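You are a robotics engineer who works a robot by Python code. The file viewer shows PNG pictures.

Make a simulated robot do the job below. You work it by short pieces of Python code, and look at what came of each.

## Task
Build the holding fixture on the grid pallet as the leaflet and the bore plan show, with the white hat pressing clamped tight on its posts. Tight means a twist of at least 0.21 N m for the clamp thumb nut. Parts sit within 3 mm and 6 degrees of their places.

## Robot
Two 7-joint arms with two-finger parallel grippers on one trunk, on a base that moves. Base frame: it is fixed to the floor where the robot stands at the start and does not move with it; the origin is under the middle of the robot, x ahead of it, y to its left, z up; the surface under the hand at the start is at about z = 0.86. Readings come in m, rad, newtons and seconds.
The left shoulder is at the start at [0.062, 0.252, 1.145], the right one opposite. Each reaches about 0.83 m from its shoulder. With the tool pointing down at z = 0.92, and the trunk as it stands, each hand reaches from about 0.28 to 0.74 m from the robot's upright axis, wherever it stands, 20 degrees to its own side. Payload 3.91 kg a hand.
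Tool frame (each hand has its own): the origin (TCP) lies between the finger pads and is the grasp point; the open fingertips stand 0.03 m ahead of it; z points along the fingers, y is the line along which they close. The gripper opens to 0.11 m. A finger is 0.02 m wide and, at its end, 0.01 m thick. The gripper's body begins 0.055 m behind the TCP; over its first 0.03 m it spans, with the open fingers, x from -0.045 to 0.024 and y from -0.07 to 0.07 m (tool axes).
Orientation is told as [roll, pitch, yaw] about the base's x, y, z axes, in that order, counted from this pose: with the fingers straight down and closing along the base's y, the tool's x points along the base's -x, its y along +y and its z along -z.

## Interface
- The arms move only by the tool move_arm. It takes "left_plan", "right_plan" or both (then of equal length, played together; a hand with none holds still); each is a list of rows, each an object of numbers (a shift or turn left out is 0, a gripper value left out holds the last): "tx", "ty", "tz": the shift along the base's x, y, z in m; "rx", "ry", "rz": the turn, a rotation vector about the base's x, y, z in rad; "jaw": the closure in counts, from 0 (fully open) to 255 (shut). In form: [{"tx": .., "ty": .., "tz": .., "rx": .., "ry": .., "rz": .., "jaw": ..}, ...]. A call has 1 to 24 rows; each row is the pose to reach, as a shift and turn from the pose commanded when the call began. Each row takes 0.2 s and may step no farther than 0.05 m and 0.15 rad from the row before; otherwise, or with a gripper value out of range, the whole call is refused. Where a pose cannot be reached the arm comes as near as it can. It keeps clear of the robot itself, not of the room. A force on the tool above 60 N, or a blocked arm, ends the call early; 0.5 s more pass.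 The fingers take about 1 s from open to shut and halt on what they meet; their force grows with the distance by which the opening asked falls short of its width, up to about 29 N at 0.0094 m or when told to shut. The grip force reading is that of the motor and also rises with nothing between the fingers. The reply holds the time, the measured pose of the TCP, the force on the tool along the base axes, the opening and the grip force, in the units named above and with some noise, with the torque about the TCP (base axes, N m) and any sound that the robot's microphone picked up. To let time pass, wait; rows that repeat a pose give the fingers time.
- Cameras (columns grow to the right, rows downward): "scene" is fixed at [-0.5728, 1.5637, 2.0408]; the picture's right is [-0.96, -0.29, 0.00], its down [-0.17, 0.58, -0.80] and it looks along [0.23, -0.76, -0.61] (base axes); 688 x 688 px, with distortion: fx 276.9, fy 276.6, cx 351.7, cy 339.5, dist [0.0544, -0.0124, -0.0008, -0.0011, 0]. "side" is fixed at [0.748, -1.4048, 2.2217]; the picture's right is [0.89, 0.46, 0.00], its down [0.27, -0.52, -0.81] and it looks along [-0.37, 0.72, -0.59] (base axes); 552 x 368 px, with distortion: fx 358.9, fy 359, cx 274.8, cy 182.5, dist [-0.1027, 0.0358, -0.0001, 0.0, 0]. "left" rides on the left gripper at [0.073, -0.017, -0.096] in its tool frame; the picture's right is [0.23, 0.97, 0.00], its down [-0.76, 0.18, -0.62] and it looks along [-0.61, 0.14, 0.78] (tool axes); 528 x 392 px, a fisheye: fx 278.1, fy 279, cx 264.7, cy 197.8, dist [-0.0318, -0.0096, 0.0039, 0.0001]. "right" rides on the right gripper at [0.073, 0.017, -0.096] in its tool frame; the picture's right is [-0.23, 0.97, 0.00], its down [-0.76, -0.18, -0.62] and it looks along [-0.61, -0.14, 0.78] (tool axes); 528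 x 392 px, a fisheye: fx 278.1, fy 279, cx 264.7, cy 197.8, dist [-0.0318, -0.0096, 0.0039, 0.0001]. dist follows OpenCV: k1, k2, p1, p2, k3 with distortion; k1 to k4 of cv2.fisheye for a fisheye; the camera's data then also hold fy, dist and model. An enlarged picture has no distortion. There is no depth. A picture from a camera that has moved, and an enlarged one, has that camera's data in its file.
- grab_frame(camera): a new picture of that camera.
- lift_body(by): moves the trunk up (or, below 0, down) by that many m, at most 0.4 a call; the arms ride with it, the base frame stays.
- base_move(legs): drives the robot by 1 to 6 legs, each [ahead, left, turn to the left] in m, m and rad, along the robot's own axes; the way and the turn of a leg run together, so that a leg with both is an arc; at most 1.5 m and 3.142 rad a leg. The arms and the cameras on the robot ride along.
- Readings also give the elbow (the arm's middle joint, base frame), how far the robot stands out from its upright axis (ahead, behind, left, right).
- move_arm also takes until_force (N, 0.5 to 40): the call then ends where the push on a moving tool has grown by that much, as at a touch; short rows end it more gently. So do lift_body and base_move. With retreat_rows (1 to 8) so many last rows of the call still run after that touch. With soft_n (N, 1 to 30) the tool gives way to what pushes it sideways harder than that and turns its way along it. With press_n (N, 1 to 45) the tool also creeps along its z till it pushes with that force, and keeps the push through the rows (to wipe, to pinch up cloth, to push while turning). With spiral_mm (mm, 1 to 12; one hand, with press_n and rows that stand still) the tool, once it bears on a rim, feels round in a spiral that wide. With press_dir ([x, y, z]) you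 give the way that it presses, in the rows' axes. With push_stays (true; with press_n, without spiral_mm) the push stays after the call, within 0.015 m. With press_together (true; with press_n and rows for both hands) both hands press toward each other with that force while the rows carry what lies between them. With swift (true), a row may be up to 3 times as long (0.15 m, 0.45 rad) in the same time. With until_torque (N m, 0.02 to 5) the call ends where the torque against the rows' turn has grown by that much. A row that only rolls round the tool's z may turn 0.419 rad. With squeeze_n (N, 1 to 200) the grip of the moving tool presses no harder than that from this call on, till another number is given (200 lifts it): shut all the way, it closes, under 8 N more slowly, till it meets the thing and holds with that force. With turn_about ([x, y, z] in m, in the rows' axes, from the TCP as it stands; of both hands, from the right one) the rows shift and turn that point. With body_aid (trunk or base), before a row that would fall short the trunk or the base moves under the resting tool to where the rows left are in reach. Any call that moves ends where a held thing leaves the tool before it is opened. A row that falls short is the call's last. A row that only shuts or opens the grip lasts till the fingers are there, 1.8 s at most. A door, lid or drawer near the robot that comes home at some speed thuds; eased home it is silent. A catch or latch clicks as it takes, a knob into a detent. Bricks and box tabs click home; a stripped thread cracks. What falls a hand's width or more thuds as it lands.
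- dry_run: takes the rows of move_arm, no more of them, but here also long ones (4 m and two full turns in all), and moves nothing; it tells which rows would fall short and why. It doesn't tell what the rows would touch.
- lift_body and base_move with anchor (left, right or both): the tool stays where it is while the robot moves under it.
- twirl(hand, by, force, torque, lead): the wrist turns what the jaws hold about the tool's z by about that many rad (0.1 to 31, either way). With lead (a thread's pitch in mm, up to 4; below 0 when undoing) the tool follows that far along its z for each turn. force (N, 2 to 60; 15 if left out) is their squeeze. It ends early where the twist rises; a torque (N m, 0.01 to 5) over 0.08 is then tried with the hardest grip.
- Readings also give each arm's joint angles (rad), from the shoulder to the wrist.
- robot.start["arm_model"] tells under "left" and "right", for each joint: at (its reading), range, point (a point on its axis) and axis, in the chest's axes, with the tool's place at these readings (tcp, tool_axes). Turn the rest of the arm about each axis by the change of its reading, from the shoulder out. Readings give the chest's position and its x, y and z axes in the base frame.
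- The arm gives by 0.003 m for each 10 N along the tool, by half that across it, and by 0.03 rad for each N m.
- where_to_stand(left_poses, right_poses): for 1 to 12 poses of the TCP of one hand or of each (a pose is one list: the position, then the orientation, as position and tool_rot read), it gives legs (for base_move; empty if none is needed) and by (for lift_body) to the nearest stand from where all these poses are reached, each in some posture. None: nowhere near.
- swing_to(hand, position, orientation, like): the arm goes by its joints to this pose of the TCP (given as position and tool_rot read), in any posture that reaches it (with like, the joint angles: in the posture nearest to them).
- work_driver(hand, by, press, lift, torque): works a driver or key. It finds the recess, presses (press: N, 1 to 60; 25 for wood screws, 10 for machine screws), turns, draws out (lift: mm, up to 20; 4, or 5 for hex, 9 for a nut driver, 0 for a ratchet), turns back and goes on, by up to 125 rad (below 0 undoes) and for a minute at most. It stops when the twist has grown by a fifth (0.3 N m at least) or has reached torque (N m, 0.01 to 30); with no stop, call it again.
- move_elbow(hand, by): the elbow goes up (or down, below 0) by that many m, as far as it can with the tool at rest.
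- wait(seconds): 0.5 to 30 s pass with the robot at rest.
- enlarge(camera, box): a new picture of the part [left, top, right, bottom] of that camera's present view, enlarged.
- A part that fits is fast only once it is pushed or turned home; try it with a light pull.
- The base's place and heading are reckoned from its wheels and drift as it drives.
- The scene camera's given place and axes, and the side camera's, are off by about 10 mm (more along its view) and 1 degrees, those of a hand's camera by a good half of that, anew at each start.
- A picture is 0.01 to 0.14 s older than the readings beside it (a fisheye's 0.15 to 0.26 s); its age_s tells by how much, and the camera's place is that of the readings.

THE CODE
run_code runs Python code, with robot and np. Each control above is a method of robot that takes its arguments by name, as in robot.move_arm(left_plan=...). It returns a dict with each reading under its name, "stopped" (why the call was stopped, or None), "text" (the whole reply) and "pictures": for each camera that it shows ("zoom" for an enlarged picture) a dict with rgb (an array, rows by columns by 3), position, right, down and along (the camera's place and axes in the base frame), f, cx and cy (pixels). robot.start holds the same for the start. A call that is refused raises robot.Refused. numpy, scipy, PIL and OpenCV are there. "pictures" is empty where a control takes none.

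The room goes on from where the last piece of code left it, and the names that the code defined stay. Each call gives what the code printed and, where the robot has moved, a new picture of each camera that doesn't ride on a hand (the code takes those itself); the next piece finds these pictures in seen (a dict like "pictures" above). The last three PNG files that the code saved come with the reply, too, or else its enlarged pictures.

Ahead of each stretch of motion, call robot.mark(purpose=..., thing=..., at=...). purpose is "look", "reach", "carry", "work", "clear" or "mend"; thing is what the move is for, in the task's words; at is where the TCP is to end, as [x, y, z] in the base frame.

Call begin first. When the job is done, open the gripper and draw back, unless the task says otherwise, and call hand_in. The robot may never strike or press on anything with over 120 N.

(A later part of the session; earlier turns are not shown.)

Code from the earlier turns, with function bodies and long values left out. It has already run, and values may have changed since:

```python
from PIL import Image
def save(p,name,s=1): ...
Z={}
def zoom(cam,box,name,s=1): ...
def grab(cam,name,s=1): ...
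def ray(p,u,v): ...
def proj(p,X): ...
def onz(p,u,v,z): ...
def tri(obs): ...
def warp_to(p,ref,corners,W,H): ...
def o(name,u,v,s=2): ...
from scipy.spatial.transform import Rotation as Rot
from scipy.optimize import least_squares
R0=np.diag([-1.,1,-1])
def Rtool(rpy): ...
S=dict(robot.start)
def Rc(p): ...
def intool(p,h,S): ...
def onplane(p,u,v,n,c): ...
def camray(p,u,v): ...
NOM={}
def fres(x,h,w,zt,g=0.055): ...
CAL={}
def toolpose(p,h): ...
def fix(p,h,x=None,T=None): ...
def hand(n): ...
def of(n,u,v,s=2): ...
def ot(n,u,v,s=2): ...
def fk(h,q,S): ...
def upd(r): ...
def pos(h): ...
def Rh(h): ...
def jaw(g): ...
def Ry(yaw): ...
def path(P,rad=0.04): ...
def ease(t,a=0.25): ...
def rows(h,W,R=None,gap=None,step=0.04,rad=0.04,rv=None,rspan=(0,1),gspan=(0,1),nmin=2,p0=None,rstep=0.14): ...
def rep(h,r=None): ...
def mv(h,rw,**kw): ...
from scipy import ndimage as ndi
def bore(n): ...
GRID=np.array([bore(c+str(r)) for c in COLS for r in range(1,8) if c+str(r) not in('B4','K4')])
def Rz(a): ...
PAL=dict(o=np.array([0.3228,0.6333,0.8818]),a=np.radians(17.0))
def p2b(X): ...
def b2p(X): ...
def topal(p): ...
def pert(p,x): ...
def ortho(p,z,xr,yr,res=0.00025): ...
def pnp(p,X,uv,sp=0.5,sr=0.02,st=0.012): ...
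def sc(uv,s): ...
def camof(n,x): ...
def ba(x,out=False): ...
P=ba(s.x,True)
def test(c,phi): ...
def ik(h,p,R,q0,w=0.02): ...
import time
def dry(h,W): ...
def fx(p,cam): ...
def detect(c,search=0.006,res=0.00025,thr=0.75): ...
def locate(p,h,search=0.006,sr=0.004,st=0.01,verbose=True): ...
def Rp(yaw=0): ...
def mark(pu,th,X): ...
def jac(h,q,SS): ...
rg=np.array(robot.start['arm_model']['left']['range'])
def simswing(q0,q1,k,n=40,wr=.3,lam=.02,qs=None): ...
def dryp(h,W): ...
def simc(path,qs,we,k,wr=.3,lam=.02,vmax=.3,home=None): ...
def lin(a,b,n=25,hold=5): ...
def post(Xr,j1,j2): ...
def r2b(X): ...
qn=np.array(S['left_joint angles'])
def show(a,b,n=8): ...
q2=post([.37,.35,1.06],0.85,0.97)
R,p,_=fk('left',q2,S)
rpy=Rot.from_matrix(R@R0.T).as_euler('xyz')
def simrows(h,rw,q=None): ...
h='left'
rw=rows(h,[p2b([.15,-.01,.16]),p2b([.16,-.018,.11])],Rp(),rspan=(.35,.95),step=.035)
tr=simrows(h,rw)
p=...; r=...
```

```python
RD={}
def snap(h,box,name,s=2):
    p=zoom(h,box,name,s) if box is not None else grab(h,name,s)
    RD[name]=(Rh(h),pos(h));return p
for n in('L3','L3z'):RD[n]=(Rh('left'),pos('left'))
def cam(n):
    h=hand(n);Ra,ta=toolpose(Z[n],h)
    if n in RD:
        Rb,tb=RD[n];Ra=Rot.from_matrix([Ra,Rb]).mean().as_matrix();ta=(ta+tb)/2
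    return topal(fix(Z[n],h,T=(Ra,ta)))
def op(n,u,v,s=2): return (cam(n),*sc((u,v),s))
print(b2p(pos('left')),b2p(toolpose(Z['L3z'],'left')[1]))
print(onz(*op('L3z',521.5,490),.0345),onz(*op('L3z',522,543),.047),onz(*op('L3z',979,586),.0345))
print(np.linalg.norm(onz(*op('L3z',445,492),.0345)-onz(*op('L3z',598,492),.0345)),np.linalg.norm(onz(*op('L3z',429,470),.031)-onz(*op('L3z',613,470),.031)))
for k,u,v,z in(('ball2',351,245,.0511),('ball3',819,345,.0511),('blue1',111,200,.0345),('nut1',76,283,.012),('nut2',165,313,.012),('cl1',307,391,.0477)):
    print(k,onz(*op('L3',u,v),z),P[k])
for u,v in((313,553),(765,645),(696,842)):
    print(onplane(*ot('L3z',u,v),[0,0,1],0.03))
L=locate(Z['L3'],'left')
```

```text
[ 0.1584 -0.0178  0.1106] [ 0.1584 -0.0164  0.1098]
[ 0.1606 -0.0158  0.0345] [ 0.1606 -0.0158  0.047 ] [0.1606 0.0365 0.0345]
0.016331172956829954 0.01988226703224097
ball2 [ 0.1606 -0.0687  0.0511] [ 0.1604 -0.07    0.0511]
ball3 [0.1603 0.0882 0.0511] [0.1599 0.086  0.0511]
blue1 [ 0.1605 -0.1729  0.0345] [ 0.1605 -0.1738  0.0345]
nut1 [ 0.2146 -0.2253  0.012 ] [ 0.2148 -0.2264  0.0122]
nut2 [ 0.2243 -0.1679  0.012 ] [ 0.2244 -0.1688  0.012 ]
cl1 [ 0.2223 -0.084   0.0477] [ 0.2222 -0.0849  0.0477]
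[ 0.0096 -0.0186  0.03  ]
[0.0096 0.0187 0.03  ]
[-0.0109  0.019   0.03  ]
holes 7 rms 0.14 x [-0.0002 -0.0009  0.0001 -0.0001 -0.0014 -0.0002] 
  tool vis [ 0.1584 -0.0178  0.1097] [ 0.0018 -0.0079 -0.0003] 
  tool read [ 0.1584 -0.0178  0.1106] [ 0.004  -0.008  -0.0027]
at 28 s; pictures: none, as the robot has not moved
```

```python
def est(h):
    p=robot.grab_frame(camera=h)['pictures'][h];return (toolpose(p,h)[1]+pos(h))/2
def rep(h):
    Rq=Rz(PAL['a'])
    print(h,'t',S['time'],'P',b2p(pos(h)),'rot',np.array(S[h+'_tool_rot'])-[0,0,PAL['a']],'F',(np.array(S[h+'_wrist_force'])@Rq).round(1),'T',(np.array(S[h+'_ft_torque'])@Rq).round(2),'gap',S[h+'_finger_gap'],'gf',S[h+'_gripper_force'],'stop',S['stopped'])
def mv(h,rw,**kw):
    r=upd(robot.move_arm(**{h+'_plan':rw},**kw)); rep(h)
    known=('time','left_','right_','trunk','robot x','stands','chest','left joints','right joints')
    ex=[l for l in r['text'].split('\n') if l.strip() and not l.startswith(known)]
    if ex: print('   ',ex)
    return r
def go(h,W,yaw=0,mk={},**kw):
    kw.setdefault('p0',est(h))
    return mv(h,rows(h,[p2b(w) for w in W],None if yaw is None else Rp(yaw),**kw),**mk)
h='left'
r=go(h,[[.1606,-.0162,.036]],step=.025)
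r=mv(h,[dict(jaw=255)])
snap('left',[185,80,345,240],'L4z')
```

```text
left t 29.3 P [ 0.162  -0.0165  0.0361] rot [0.002  0.001  0.0063] F [-0.1 -0.5  0.4] T [-0.01  0.02  0.  ] gap 0.0361 gf 0.0 stop None
left t 29.8 P [ 0.1622 -0.0165  0.0361] rot [0.002  0.001  0.0063] F [0.2 0.4 0.8] T [ 0.02 -0.01 -0.01] gap 0.0189 gf 29.0 stop None
at 30 s; pictures: scene, side, L4z.png
```

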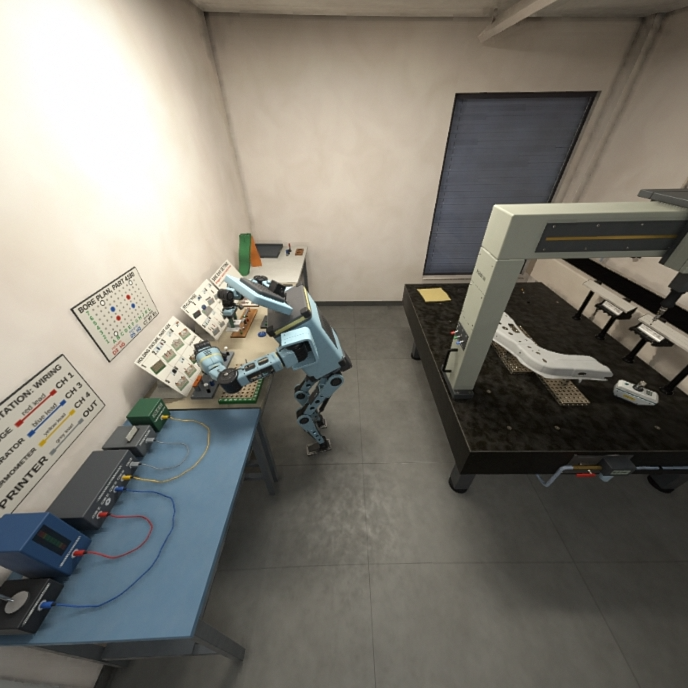

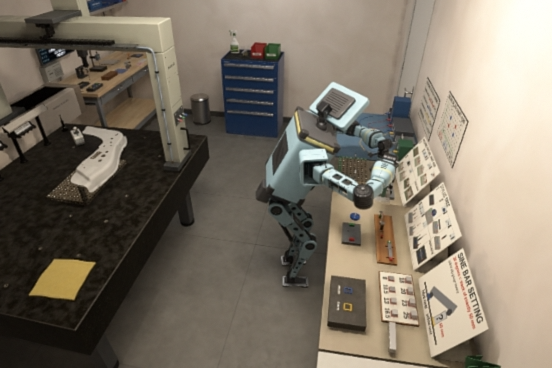

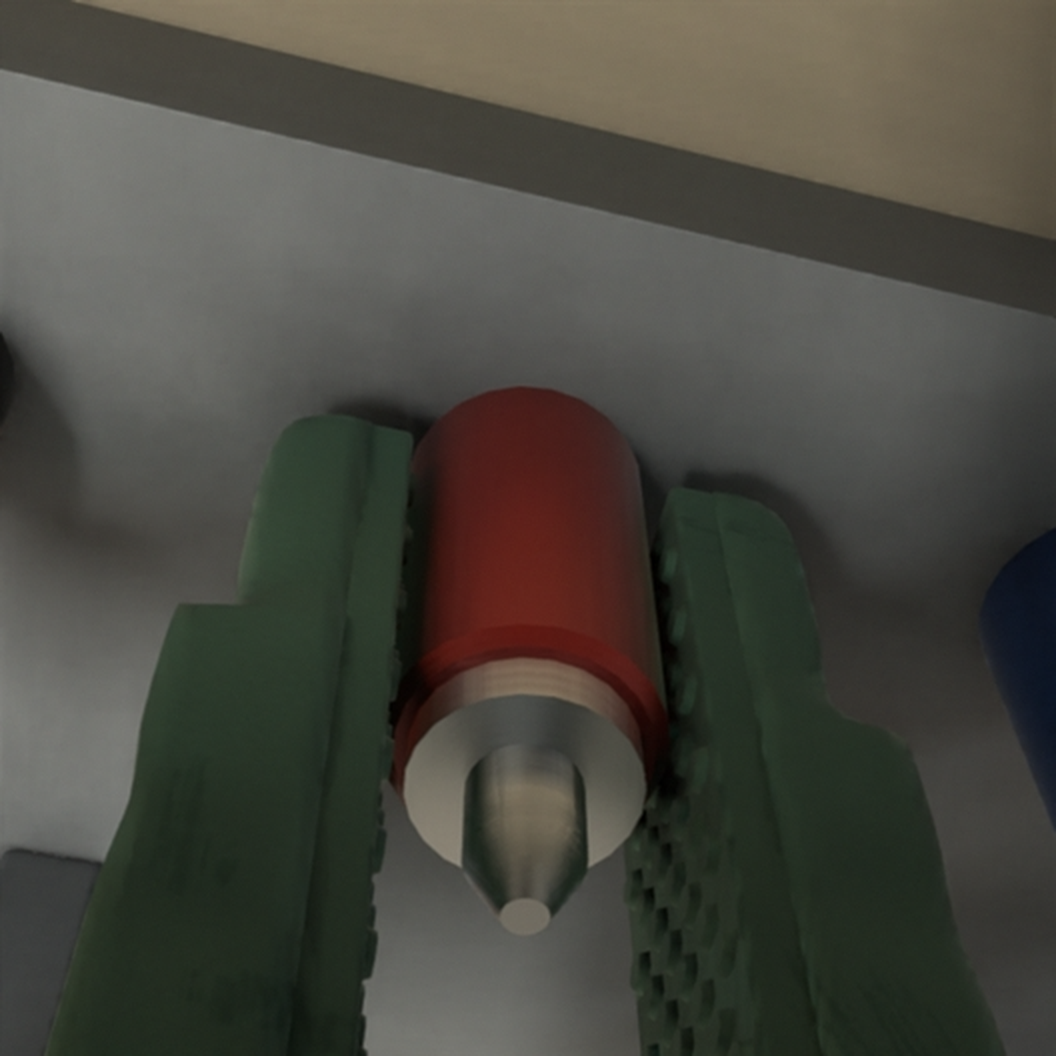

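```python
b=bore('D3')
mark('carry','red post',b+[0,0,.0415])
p0=b2p(est(h))
r=go(h,[[p0[0],p0[1],.105],b+[0,0,.105],b+[0.001,0,.072]],rad=.035)
snap('left',None,'L5');L=locate(Z['L5'],h)
snap('left',[185,80,345,240],'L5z')
c=fx(seen['side'],'side');print(proj(c,b+[0,0,.03]))
u,v=proj(c,b+[0,0,.03])[0];zoom('side',[u-24,v-16,u+24,v+16],'sv',2)
```

```text
left t 32.2 P [-0.0247  0.0498  0.0719] rot [ 0.002   0.004  -0.0017] F [-0.1  0.9 -0.4] T [-0.04  0.02  0.02] gap 0.0187 gf 29.2 stop None
holes 56 rms 0.35 x [ 0.0041  0.0022 -0.0006  0.001  -0.0012  0.0018] 
  tool vis [-0.0248  0.0476  0.0738] [ 0.0038  0.0051 -0.0022] 
  tool read [-0.0247  0.0498  0.0719] [ 0.002   0.004  -0.0017]
[[351.2145 161.3917]]
at 32 s; pictures: scene, side, L5.png, L5z.png, sv.png
```

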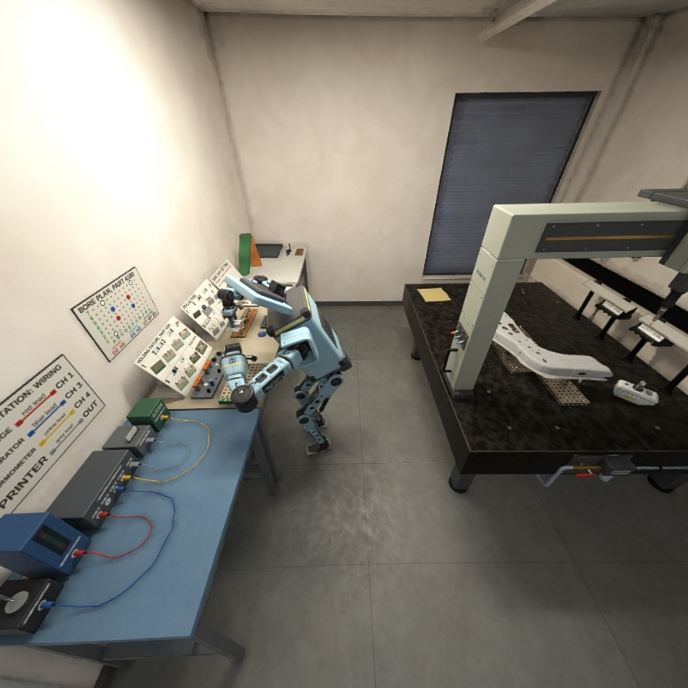

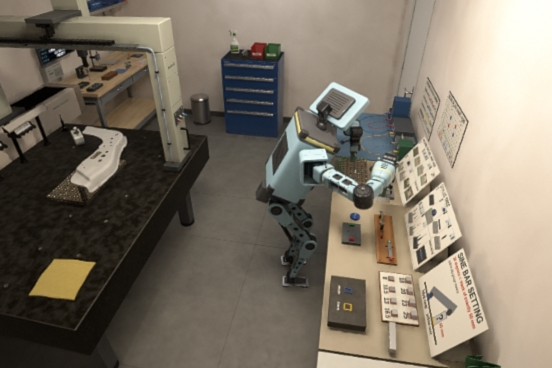

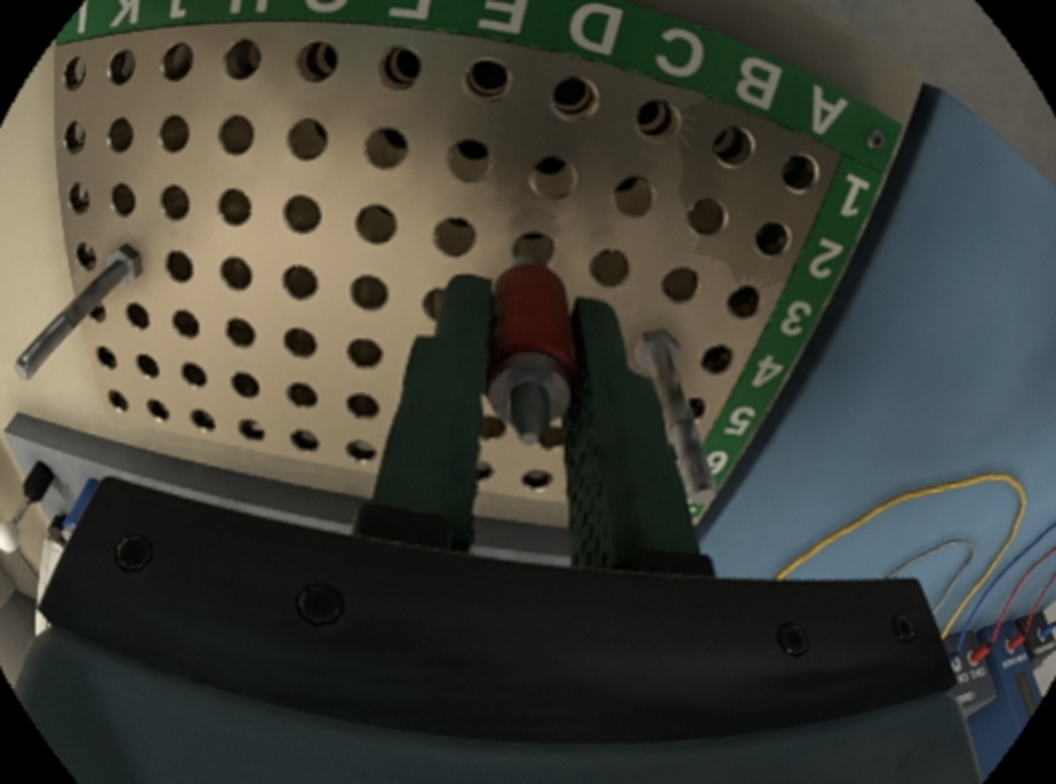

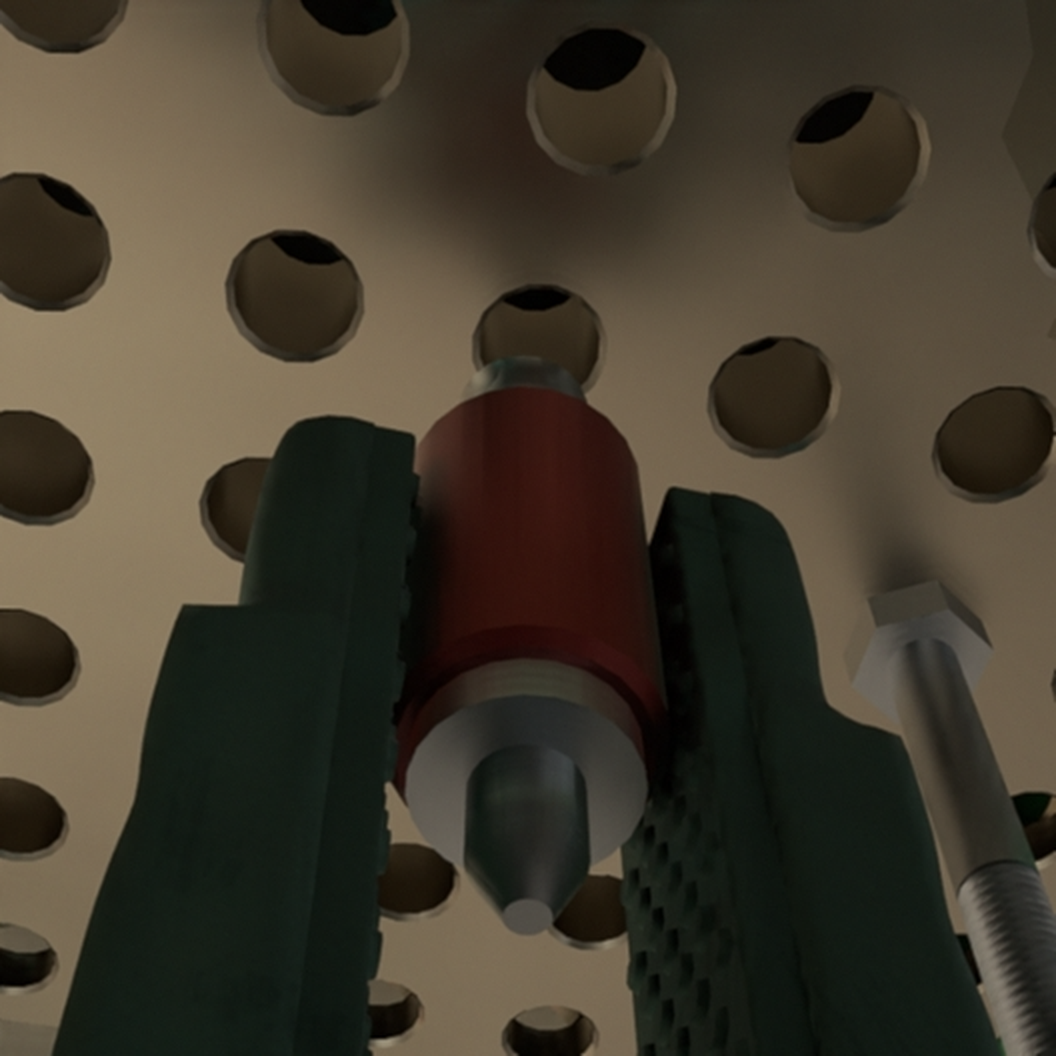

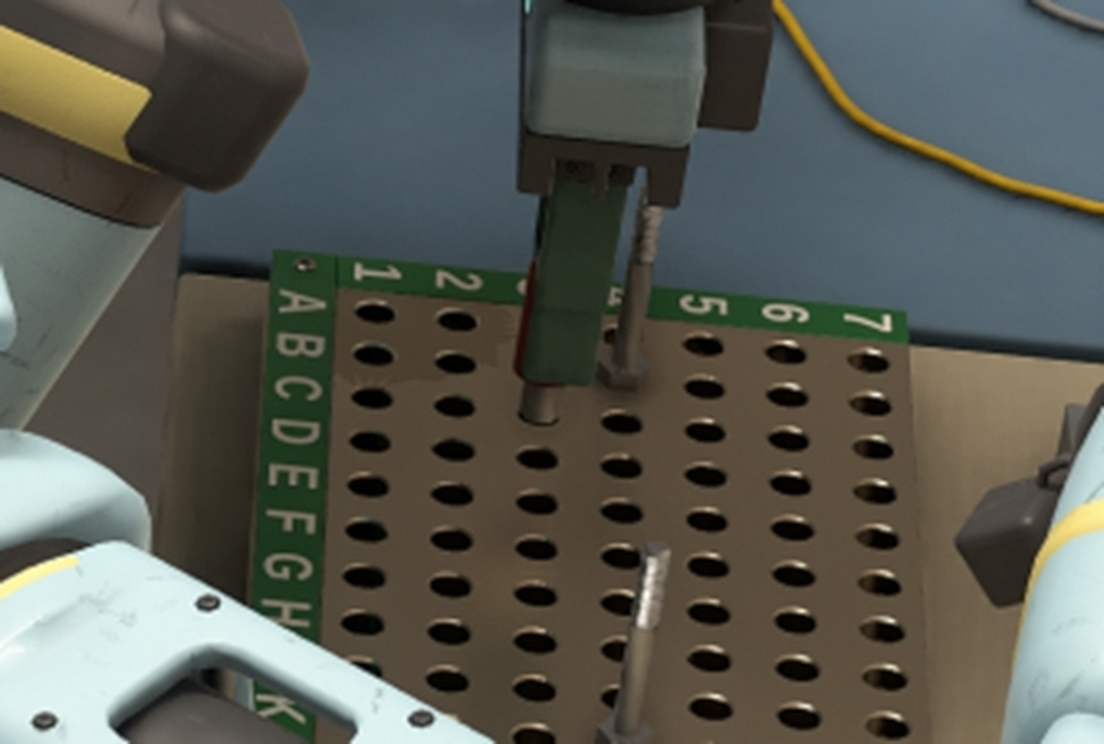

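```python
def rimfit(c,b,r=0.0066,z=0,w=0.0014,res=0.0001):
    m=r+w+.001
    uv=proj(c,np.array([[b[0]+i*m,b[1]+j*m,z] for i,j in((1,0),(-1,0),(0,1),(0,-1))]));H_,W_=c['rgb'].shape[:2]
    if uv.min()<0 or uv[:,0].max()>W_ or uv[:,1].max()>H_: return None
    g=np.log(ortho(c,z,(b[0]-m,b[0]+m),(b[1]-m,b[1]+m),res).astype(np.float32).mean(2)+15)
    gi=ndi.gaussian_filter(g,1.0,order=(1,0));gj=ndi.gaussian_filter(g,1.0,order=(0,1))
    th=np.arange(72)*np.pi/36;ci,si=np.cos(th),np.sin(th)
    off=np.arange(-w,w+1e-9,res/2)/res
    I=m/res+off[:,None,None]+r/res*ci+0*off[None,:,None];J=m/res+off[None,:,None]+r/res*si+0*off[:,None,None]
    gr=ndi.map_coordinates(gi,[I,J],order=1)*ci+ndi.map_coordinates(gj,[I,J],order=1)*si
    sco=np.sqrt(np.abs(gr)).mean(2);a,bb=np.unravel_index(sco.argmax(),sco.shape)
    return np.array([b[0]-off[a]*res,b[1]-off[bb]*res,z]),sco.max(),np.percentile(np.abs(gr[a,bb]),15)
def withpose(p,c):
    q=dict(p)
    for k in('position','right','down','along'): q[k]=c[k]
    return q
c=withpose(Z['L5z'],L['c'])
for r_ in(.0058,.006,.0062,.0064,.0066,.0068):
    print(r_,[(lambda o_:((o_[0]-bore(n))[:2]*1000).round(2).tolist()+[round(float(o_[1]),3)])(rimfit(c,bore(n),r_)) for n in('E3','C3','C2')])
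Image.fromarray(ortho(c,0,(-.065,.015),(.0,.1),.0001)).save('o1.png')
Xm=np.array([bore(n) for n in('E3','C3','C2','D2','D3')]);uvm=sc([(294.5,295.5),(773.5,397),(859,158.5),(602,100),(539.5,346)],2)
print((onz(c,uvm[:,0],uvm[:,1],0)-Xm)*1000)
a,b_=onplane(*ot('L5z',405,782),[0,0,1],0.0),onplane(*ot('L5z',647,782),[0,0,1],0.0);print(np.linalg.norm(a-b_))
for z in(0,.0015,.003):
    print(z,onplane(*ot('L5z',526,790),[0,0,1],z),onplane(*ot('L5z',527.5,916),[0,0,1],z-.0125),onplane(*ot('L5z',525,388),[0,0,1],z+.04),onplane(*ot('L5z',526,695),[0,0,1],z))
```

```text
0.0058 [[-0.4, 1.05, 0.253], [0.55, 0.8, 0.257], [-0.25, 0.6, 0.211]]
0.006 [[0.15, 0.5, 0.283], [0.15, 0.6, 0.315], [0.15, 0.6, 0.276]]
0.0062 [[-0.1, 0.6, 0.325], [-0.05, 0.45, 0.351], [0.2, 0.65, 0.312]]
0.0064 [[-0.1, 0.4, 0.327], [-0.05, 0.5, 0.322], [-0.05, 0.4, 0.237]]
0.0066 [[0.5, 0.1, 0.337], [0.7, 0.4, 0.311], [0.3, 1.25, 0.244]]
0.0068 [[0.5, 0.45, 0.42], [0.5, 0.8, 0.33], [0.5, 1.2, 0.219]]
[[0.2729 0.4369 0.    ]
 [0.3277 0.7946 0.    ]
 [0.11   1.0431 0.    ]
 [0.2859 0.7482 0.    ]
 [0.1511 0.593  0.    ]]
0.01616273370573326
0 [0.0008 0.0003 0.    ] [ 0.001   0.0002 -0.0125] [ 0.0105 -0.0017  0.04  ] [ 0.0084 -0.0015  0.    ]
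0.0015 [-0.0004  0.0006  0.0015] [-0.0003  0.0005 -0.011 ] [ 0.0098 -0.0015  0.0415] [ 0.0074 -0.0012  0.0015]
0.003 [-0.0016  0.0009  0.003 ] [-0.0017  0.0009 -0.0095] [ 0.0091 -0.0013  0.043 ] [ 0.0063 -0.001   0.003 ]
at 32 s; pictures: o1.png
```

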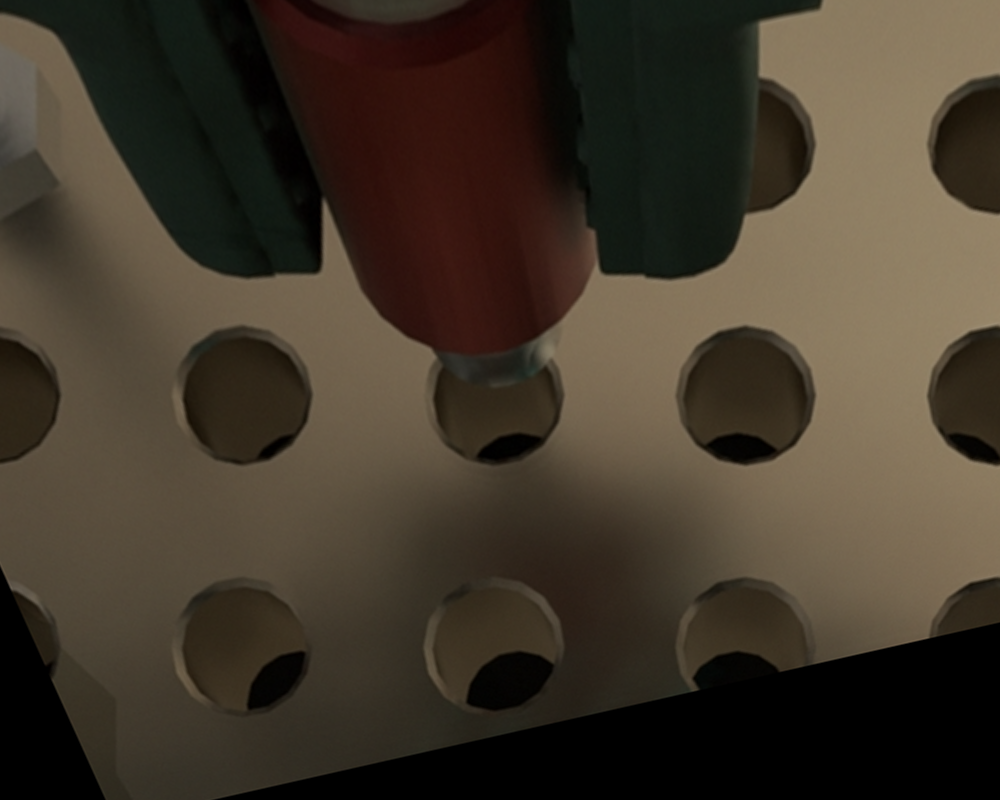

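```python
def locate2(h,boxes=([185,60,345,220],[60,20,260,220],[260,30,450,220]),c=None,coarse=True):
    ps=[robot.enlarge(camera=h,box=b)['pictures']['zoom'] for b in boxes]
    Ra,ta=toolpose(ps[0],h);Ra=Rot.from_matrix([Ra,Rh(h)]).mean().as_matrix();ta=(ta+pos(h))/2
    c0=topal(fix(ps[0],h,T=(Ra,ta)))
    if c is None:
        L1=locate(robot.grab_frame(camera=h)['pictures'][h],h,verbose=False) if coarse else None
        c=c0 if L1 is None else L1['c']
    X=[];Y=[]
    for p in ps:
        cc=withpose(p,c)
        for b in GRID:
            if (b-cc['position'])@cc['along']<.03: continue
            o_=rimfit(cc,b,.0069,w=.0018,res=.00015)
            if o_ is not None and o_[1]>.24 and o_[2]>.012: X.append(b);Y.append(o_[0])
    X=np.array(X);Y=np.array(Y);D=Y-c['position'];D=D@Rc(c)
    def f(x):
        q=pert(c0,x);d=D@Rc(q).T;Yq=q['position']-d*(q['position'][2]/d[:,2:]);return np.r_[((Yq-X)[:,:2]/.00015).ravel(),x[:3]/.004,x[3:]/.01]
    s=least_squares(f,np.r_[Rot.from_matrix(Rc(c)@Rc(c0).T).as_rotvec(),c['position']-c0['position']],x_scale=.001,loss='soft_l1')
    s=least_squares(f,s.x,x_scale=.001,loss='cauchy')
    c=pert(c0,s.x)
    Rm=NOM[h][0]@Rot.from_rotvec(CAL[h][:3]).as_matrix()
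    Rt=Rc(c)@Rm.T;t=c['position']-Rt@(NOM[h][1]+CAL[h][3:]);rpy=Rot.from_matrix(Rt@R0.T).as_euler('xyz')
    print('rims',len(X),'med err mm',np.median(np.abs(s.fun[:-6]))*.15,'\n  vis',t,rpy,'\n  est',b2p(ta),Rot.from_matrix(Rz(-PAL['a'])@Ra@R0.T).as_euler('xyz'))
    return dict(c=c,R=Rt,t=t,rpy=rpy,est=b2p(ta))
t0=time.time();L=locate2('left');print(time.time()-t0)
c=withpose(Z['L5z'],L['c']);print((onz(c,uvm[:,0],uvm[:,1],0)-Xm)*1000)
print(L['t']+L['R']@[0.0003,0.0003,.055])
```

```text
rims 49 med err mm 0.03180520818885091 
  vis [-0.0249  0.0473  0.0725] [ 0.0024  0.0026 -0.002 ] 
  est [-0.0252  0.0492  0.072 ] [ 0.0009  0.0035 -0.0017]
6.093729496002197
[[-0.2452 -0.0123  0.    ]
 [-0.2289 -0.0863  0.    ]
 [-0.2462  0.1392  0.    ]
 [-0.0584  0.077   0.    ]
 [-0.3851 -0.0662  0.    ]]
[-0.0254  0.0477  0.0175]
at 32 s; pictures: 189_zoom.png, 190_zoom.png, 191_zoom.png
```

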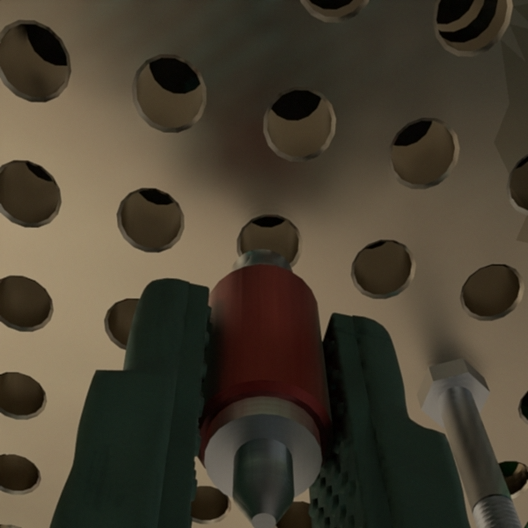

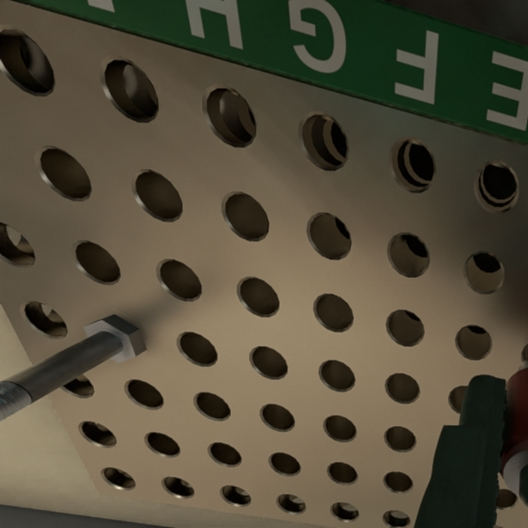

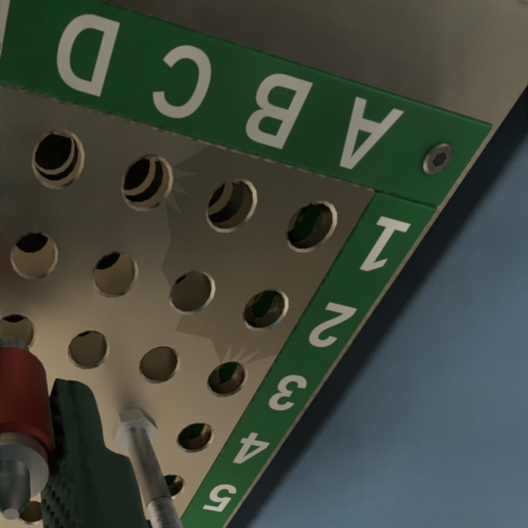

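```python
PAL['o']=PAL['o']+Rz(PAL['a'])@np.array([0,0.0018,-0.0003])
def prow(d,rv=(0,0,0),**k):
    return dict(zip(('tx','ty','tz','rx','ry','rz'),map(float,np.r_[Rz(PAL['a'])@np.array(d,float),Rz(PAL['a'])@np.array(rv,float)])),**k)
dx,dy=0.0004,0.0023
rw=[prow([dx*.6,dy*.6,-.005]),prow([dx,dy,-.010])]+[prow([dx,dy,-z]) for z in(.014,.018,.022,.026,.029,.032,.034)]
r=mv(h,rw,until_force=8)
snap('left',[185,80,345,240],'L6z',1.5)
```

```text
left t 34.3 P [-0.0238  0.0505  0.0405] rot [ 0.      0.     -0.0037] F [2.9 0.5 5.1] T [-0.03 -0.06  0.  ] gap 0.0187 gf 29.7 stop None
at 34 s; pictures: scene, side, L6z.png
```

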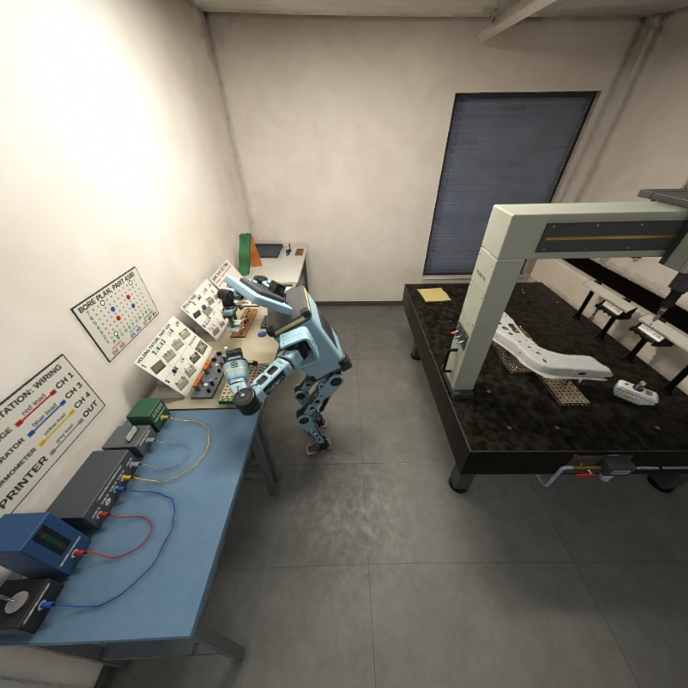

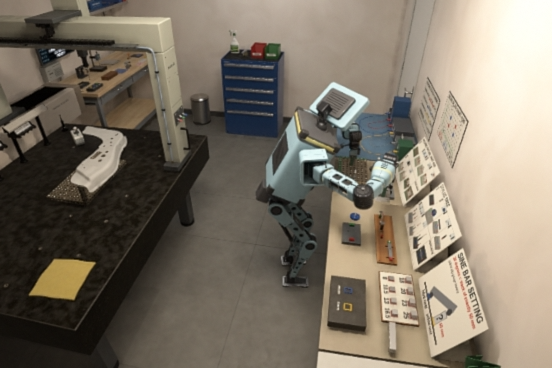

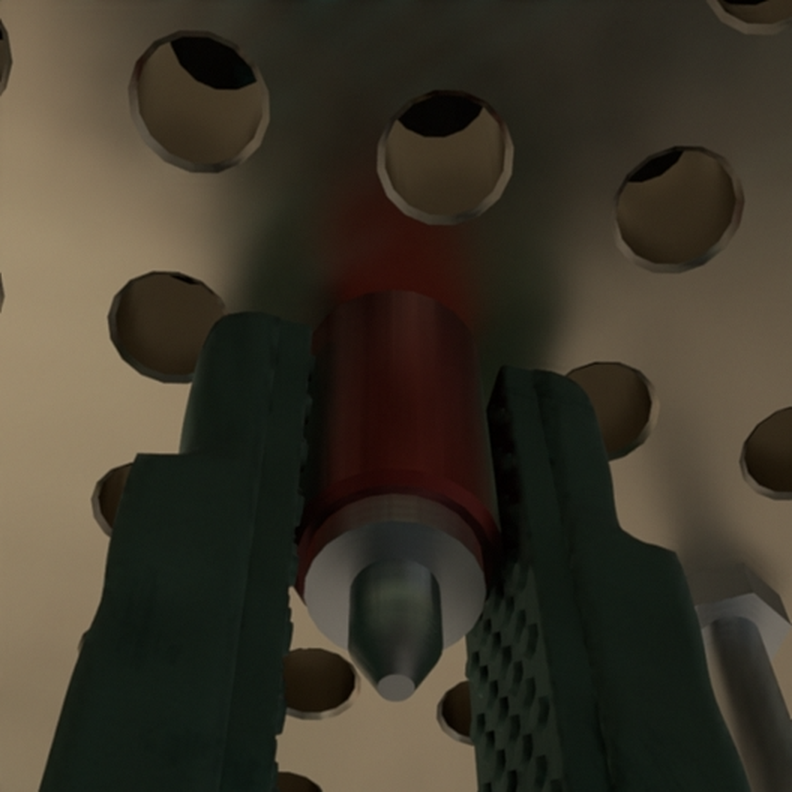

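```python
mark('work','red post',bore('D3')+[0,0,.040])
r=mv(h,[prow([0,0,0])]*4,press_n=16)
r=mv(h,[prow([0,0,z]) for z in(.002,.004,.006)],until_force=25) if False else None
print(S['text'][-400:])
```

```text
left t 35.3 P [-0.0238  0.0505  0.0404] rot [ 0.002  -0.002  -0.0037] F [ 2.4  2.4 16.5] T [-0.    0.05  0.01] gap 0.0187 gf 28.5 stop None
1.417, 2.039, 1.693, -1.74, 1.201]
right_elbow: [0.5225, -0.0037, 1.1609]
left joints allow a turn about the tool's z of: [4.189, -1.745]
trunk travel left (down, up): [-0.41, 0.105]
robot x, y, heading: [0.0481, 0.341, 0.501]
stands out: [0.491, 0.287, 0.545, 0.598]
chest position: [0.0864, 0.3611, 1.1559]
chest axes: [[0.7894, 0.4331, -0.435], [-0.4809, 0.8768, 0.0003], [0.3816, 0.2089, 0.9004]]
at 35 s; pictures: scene, side
```

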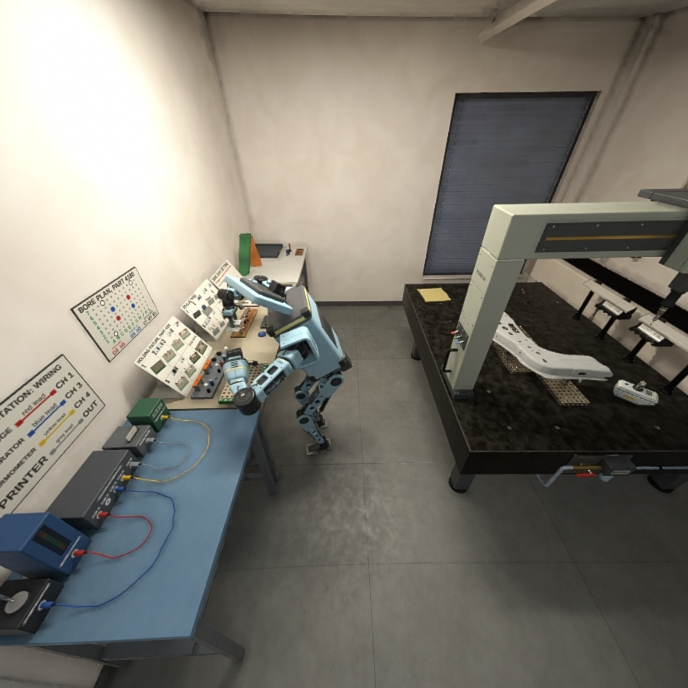

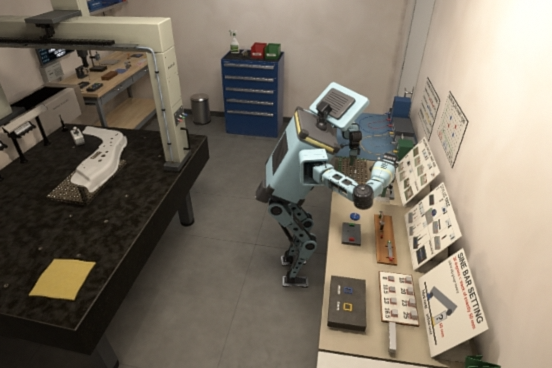

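```python
r=mv(h,[prow([0,0,z]) for z in(.004,.0063,.0063,.0063)])
snap('left',[185,80,345,240],'L7z',1.5)
```

```text
left t 36.2 P [-0.0236  0.0504  0.0404] rot [ 0.002   0.002  -0.0037] F [-0.1 -0.2  0.1] T [-0.02 -0.03  0.  ] gap 0.0187 gf 28.6 stop None
at 36 s; pictures: scene, side, L7z.png
```

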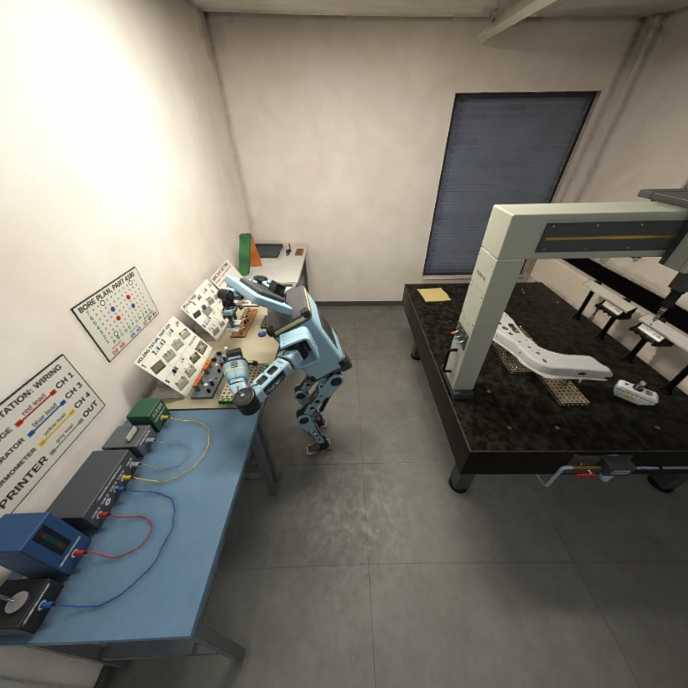

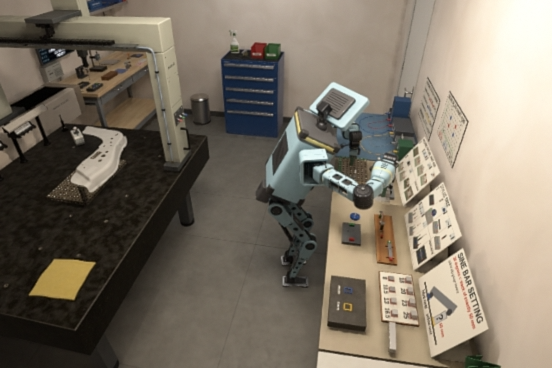

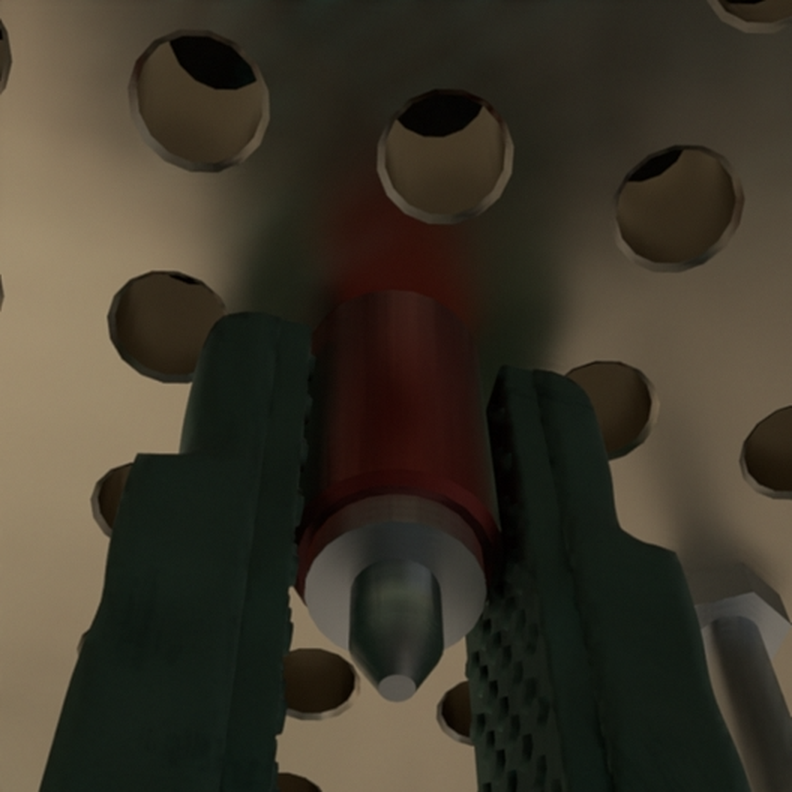

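```python
r=mv(h,[prow([0,0,z]) for z in(.0015,.0015,.0015)])
snap('left',[185,80,345,240],'L8z',1.5)
```

```text
left t 36.9 P [-0.0243  0.0506  0.0416] rot [ 0.002   0.     -0.0017] F [ 2.   0.2 -1. ] T [ 0.01 -0.09 -0.01] gap 0.0187 gf 28.7 stop None
at 37 s; pictures: scene, side, L8z.png
```

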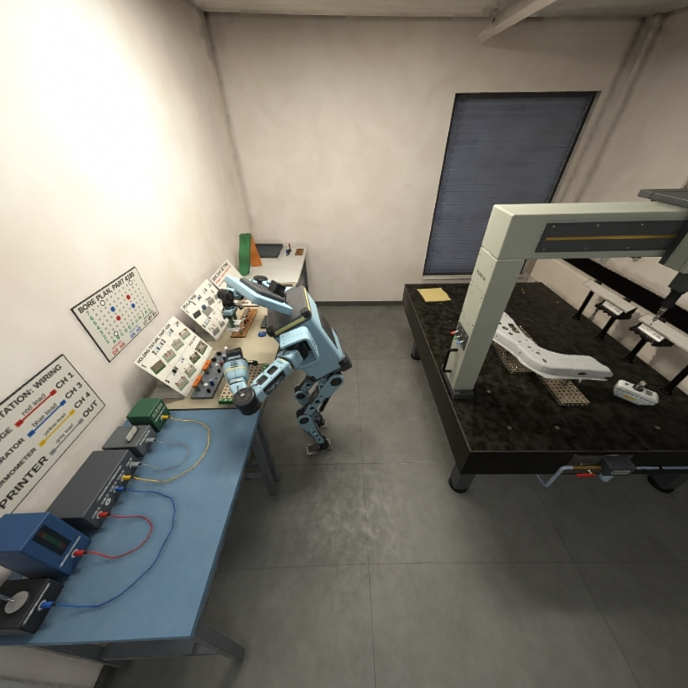

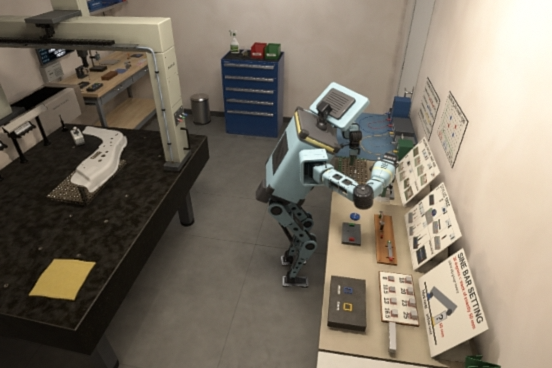

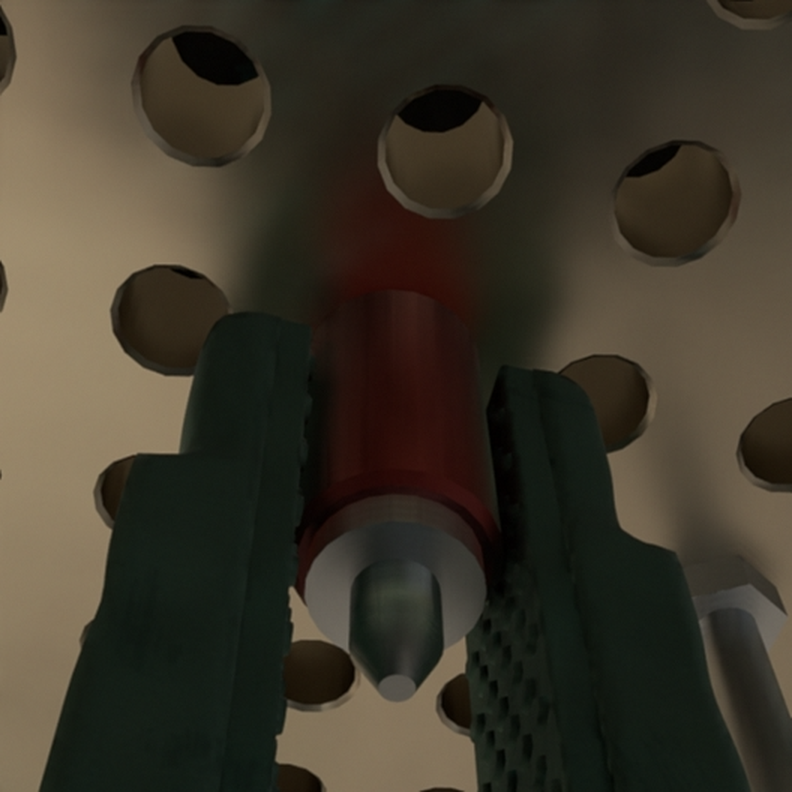

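```python
r=mv(h,[prow([.0003,0,z]) for z in(.005,.013,.019)])
r=mv(h,[prow([0,0,-z]) for z in(.004,.009,.013,.017,.020,.022)],until_force=8)
r=mv(h,[prow([0,0,0])]*5,press_n=30)
r=mv(h,[prow([0,0,z]) for z in(.005,.0095,.0095)])
z0=b2p(pos(h))[2]
for i in range(7):
    Fz=S['left_wrist_force'][2]
    if Fz<-2.5 or b2p(pos(h))[2]>z0+.0006: break
    r=mv(h,[prow([0,0,max(.0005,Fz*.00035)])]*2)
```

```text
left t 38.0 P [-0.0236  0.0504  0.0608] rot [ 0.001   0.003  -0.0017] F [-0.6 -0.2 -0.8] T [0.02 0.04 0.  ] gap 0.0187 gf 29.2 stop None
left t 39.4 P [-0.0232  0.0516  0.0404] rot [ 0.001   0.001  -0.0017] F [0.6 0.6 2.5] T [-0.04  0.01 -0.01] gap 0.0187 gf 29.0 stop None
left t 40.6 P [-0.0233  0.0498  0.0399] rot [ 0.001  -0.006  -0.0017] F [-0.7  2.5 27.7] T [ 0.02  0.07 -0.04] gap 0.0187 gf 28.9 stop None
left t 41.3 P [-0.0231  0.0499  0.0399] rot [ 0.001  -0.001  -0.0017] F [1.6 0.  3.2] T [-0.05 -0.06  0.  ] gap 0.0187 gf 28.9 stop None
left t 41.8 P [-0.0231  0.0499  0.0399] rot [ 0.001  -0.001  -0.0017] F [1.9 0.5 2.3] T [ 0.03 -0.15 -0.01] gap 0.0187 gf 29.4 stop None
left t 42.3 P [-0.0231  0.0499  0.0399] rot [ 0.001  -0.001  -0.0017] F [ 2.4  0.7 -0.6] T [ 0.02 -0.11  0.  ] gap 0.0187 gf 28.9 stop None
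left t 42.8 P [-0.0231  0.0499  0.0402] rot [ 0.001   0.001  -0.0017] F [ 2.7  0.1 -1.9] T [ 0.02 -0.17 -0.03] gap 0.0187 gf 29.6 stop None
left t 43.3 P [-0.0231  0.0499  0.0403] rot [ 0.001  -0.001  -0.0017] F [ 2.8  0.8 -1.7] T [ 0.03 -0.15 -0.04] gap 0.0187 gf 29.1 stop None
left t 43.8 P [-0.0235  0.0496  0.0392] rot [ 0.001  -0.001  -0.0017] F [ 2.2  1.1 -1.5] T [-0.02 -0.15 -0.01] gap 0.0187 gf 29.2 stop None
left t 44.3 P [-0.0235  0.0496  0.0394] rot [ 0.001   0.001  -0.0017] F [ 2.9 -0.8 -1.5] T [ 0.02 -0.14 -0.01] gap 0.0187 gf 29.3 stop None
left t 44.9 P [-0.023   0.0511  0.0415] rot [ 0.002   0.001  -0.0017] F [ 1.9 -0.8 -0.6] T [ 0.02 -0.06 -0.01] gap 0.0187 gf 29.1 stop None
at 45 s; pictures: scene, side
```

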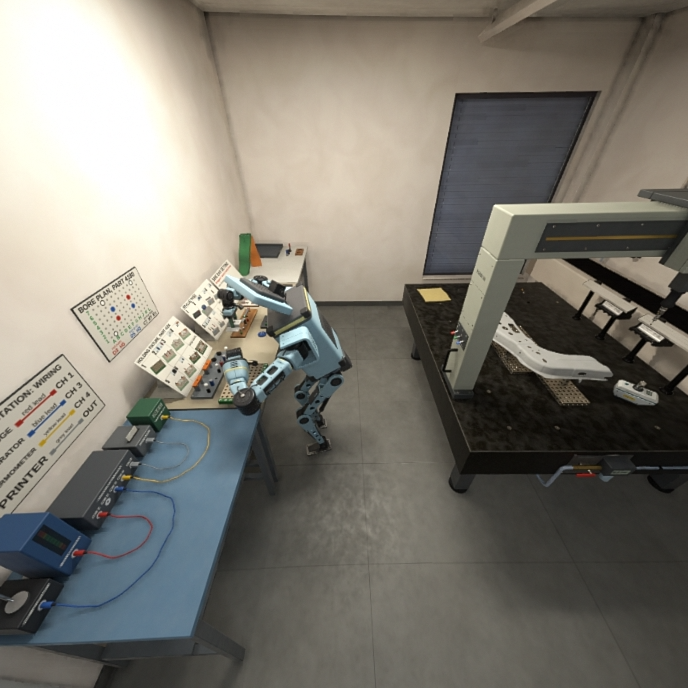

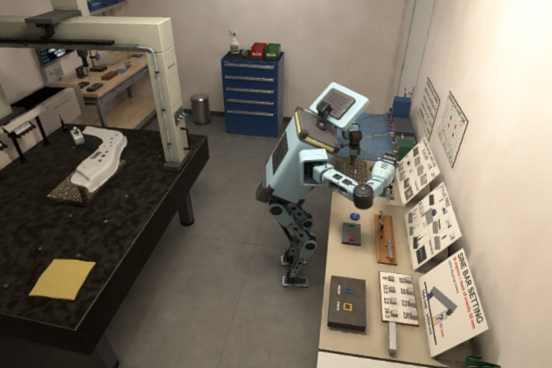

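```python
r=mv(h,[prow([0.0002,0,-.002]),prow([0.0002,0,-.0035])])
L=locate2(h)
snap('left',[185,80,345,240],'L9z',2)
c=fx(seen['side'],'side');u,v=proj(c,bore('D3')+[0,0,.02])[0];zoom('side',[u-15,v-10,u+15,v+10],'sv',1.5)
```

```text
left t 45.5 P [-0.023   0.0509  0.0386] rot [ 0.002   0.003  -0.0017] F [-0.3  0.4  2.6] T [0.06 0.01 0.01] gap 0.0187 gf 29.6 stop None
rims 36 med err mm 0.020150756756400632 
  vis [-0.0233  0.0498  0.038 ] [ 0.0028  0.0035 -0.0021] 
  est [-0.0235  0.0502  0.0385] [ 0.0017  0.0024 -0.0014]
at 46 s; pictures: scene, side, L9z.png, sv.png
```

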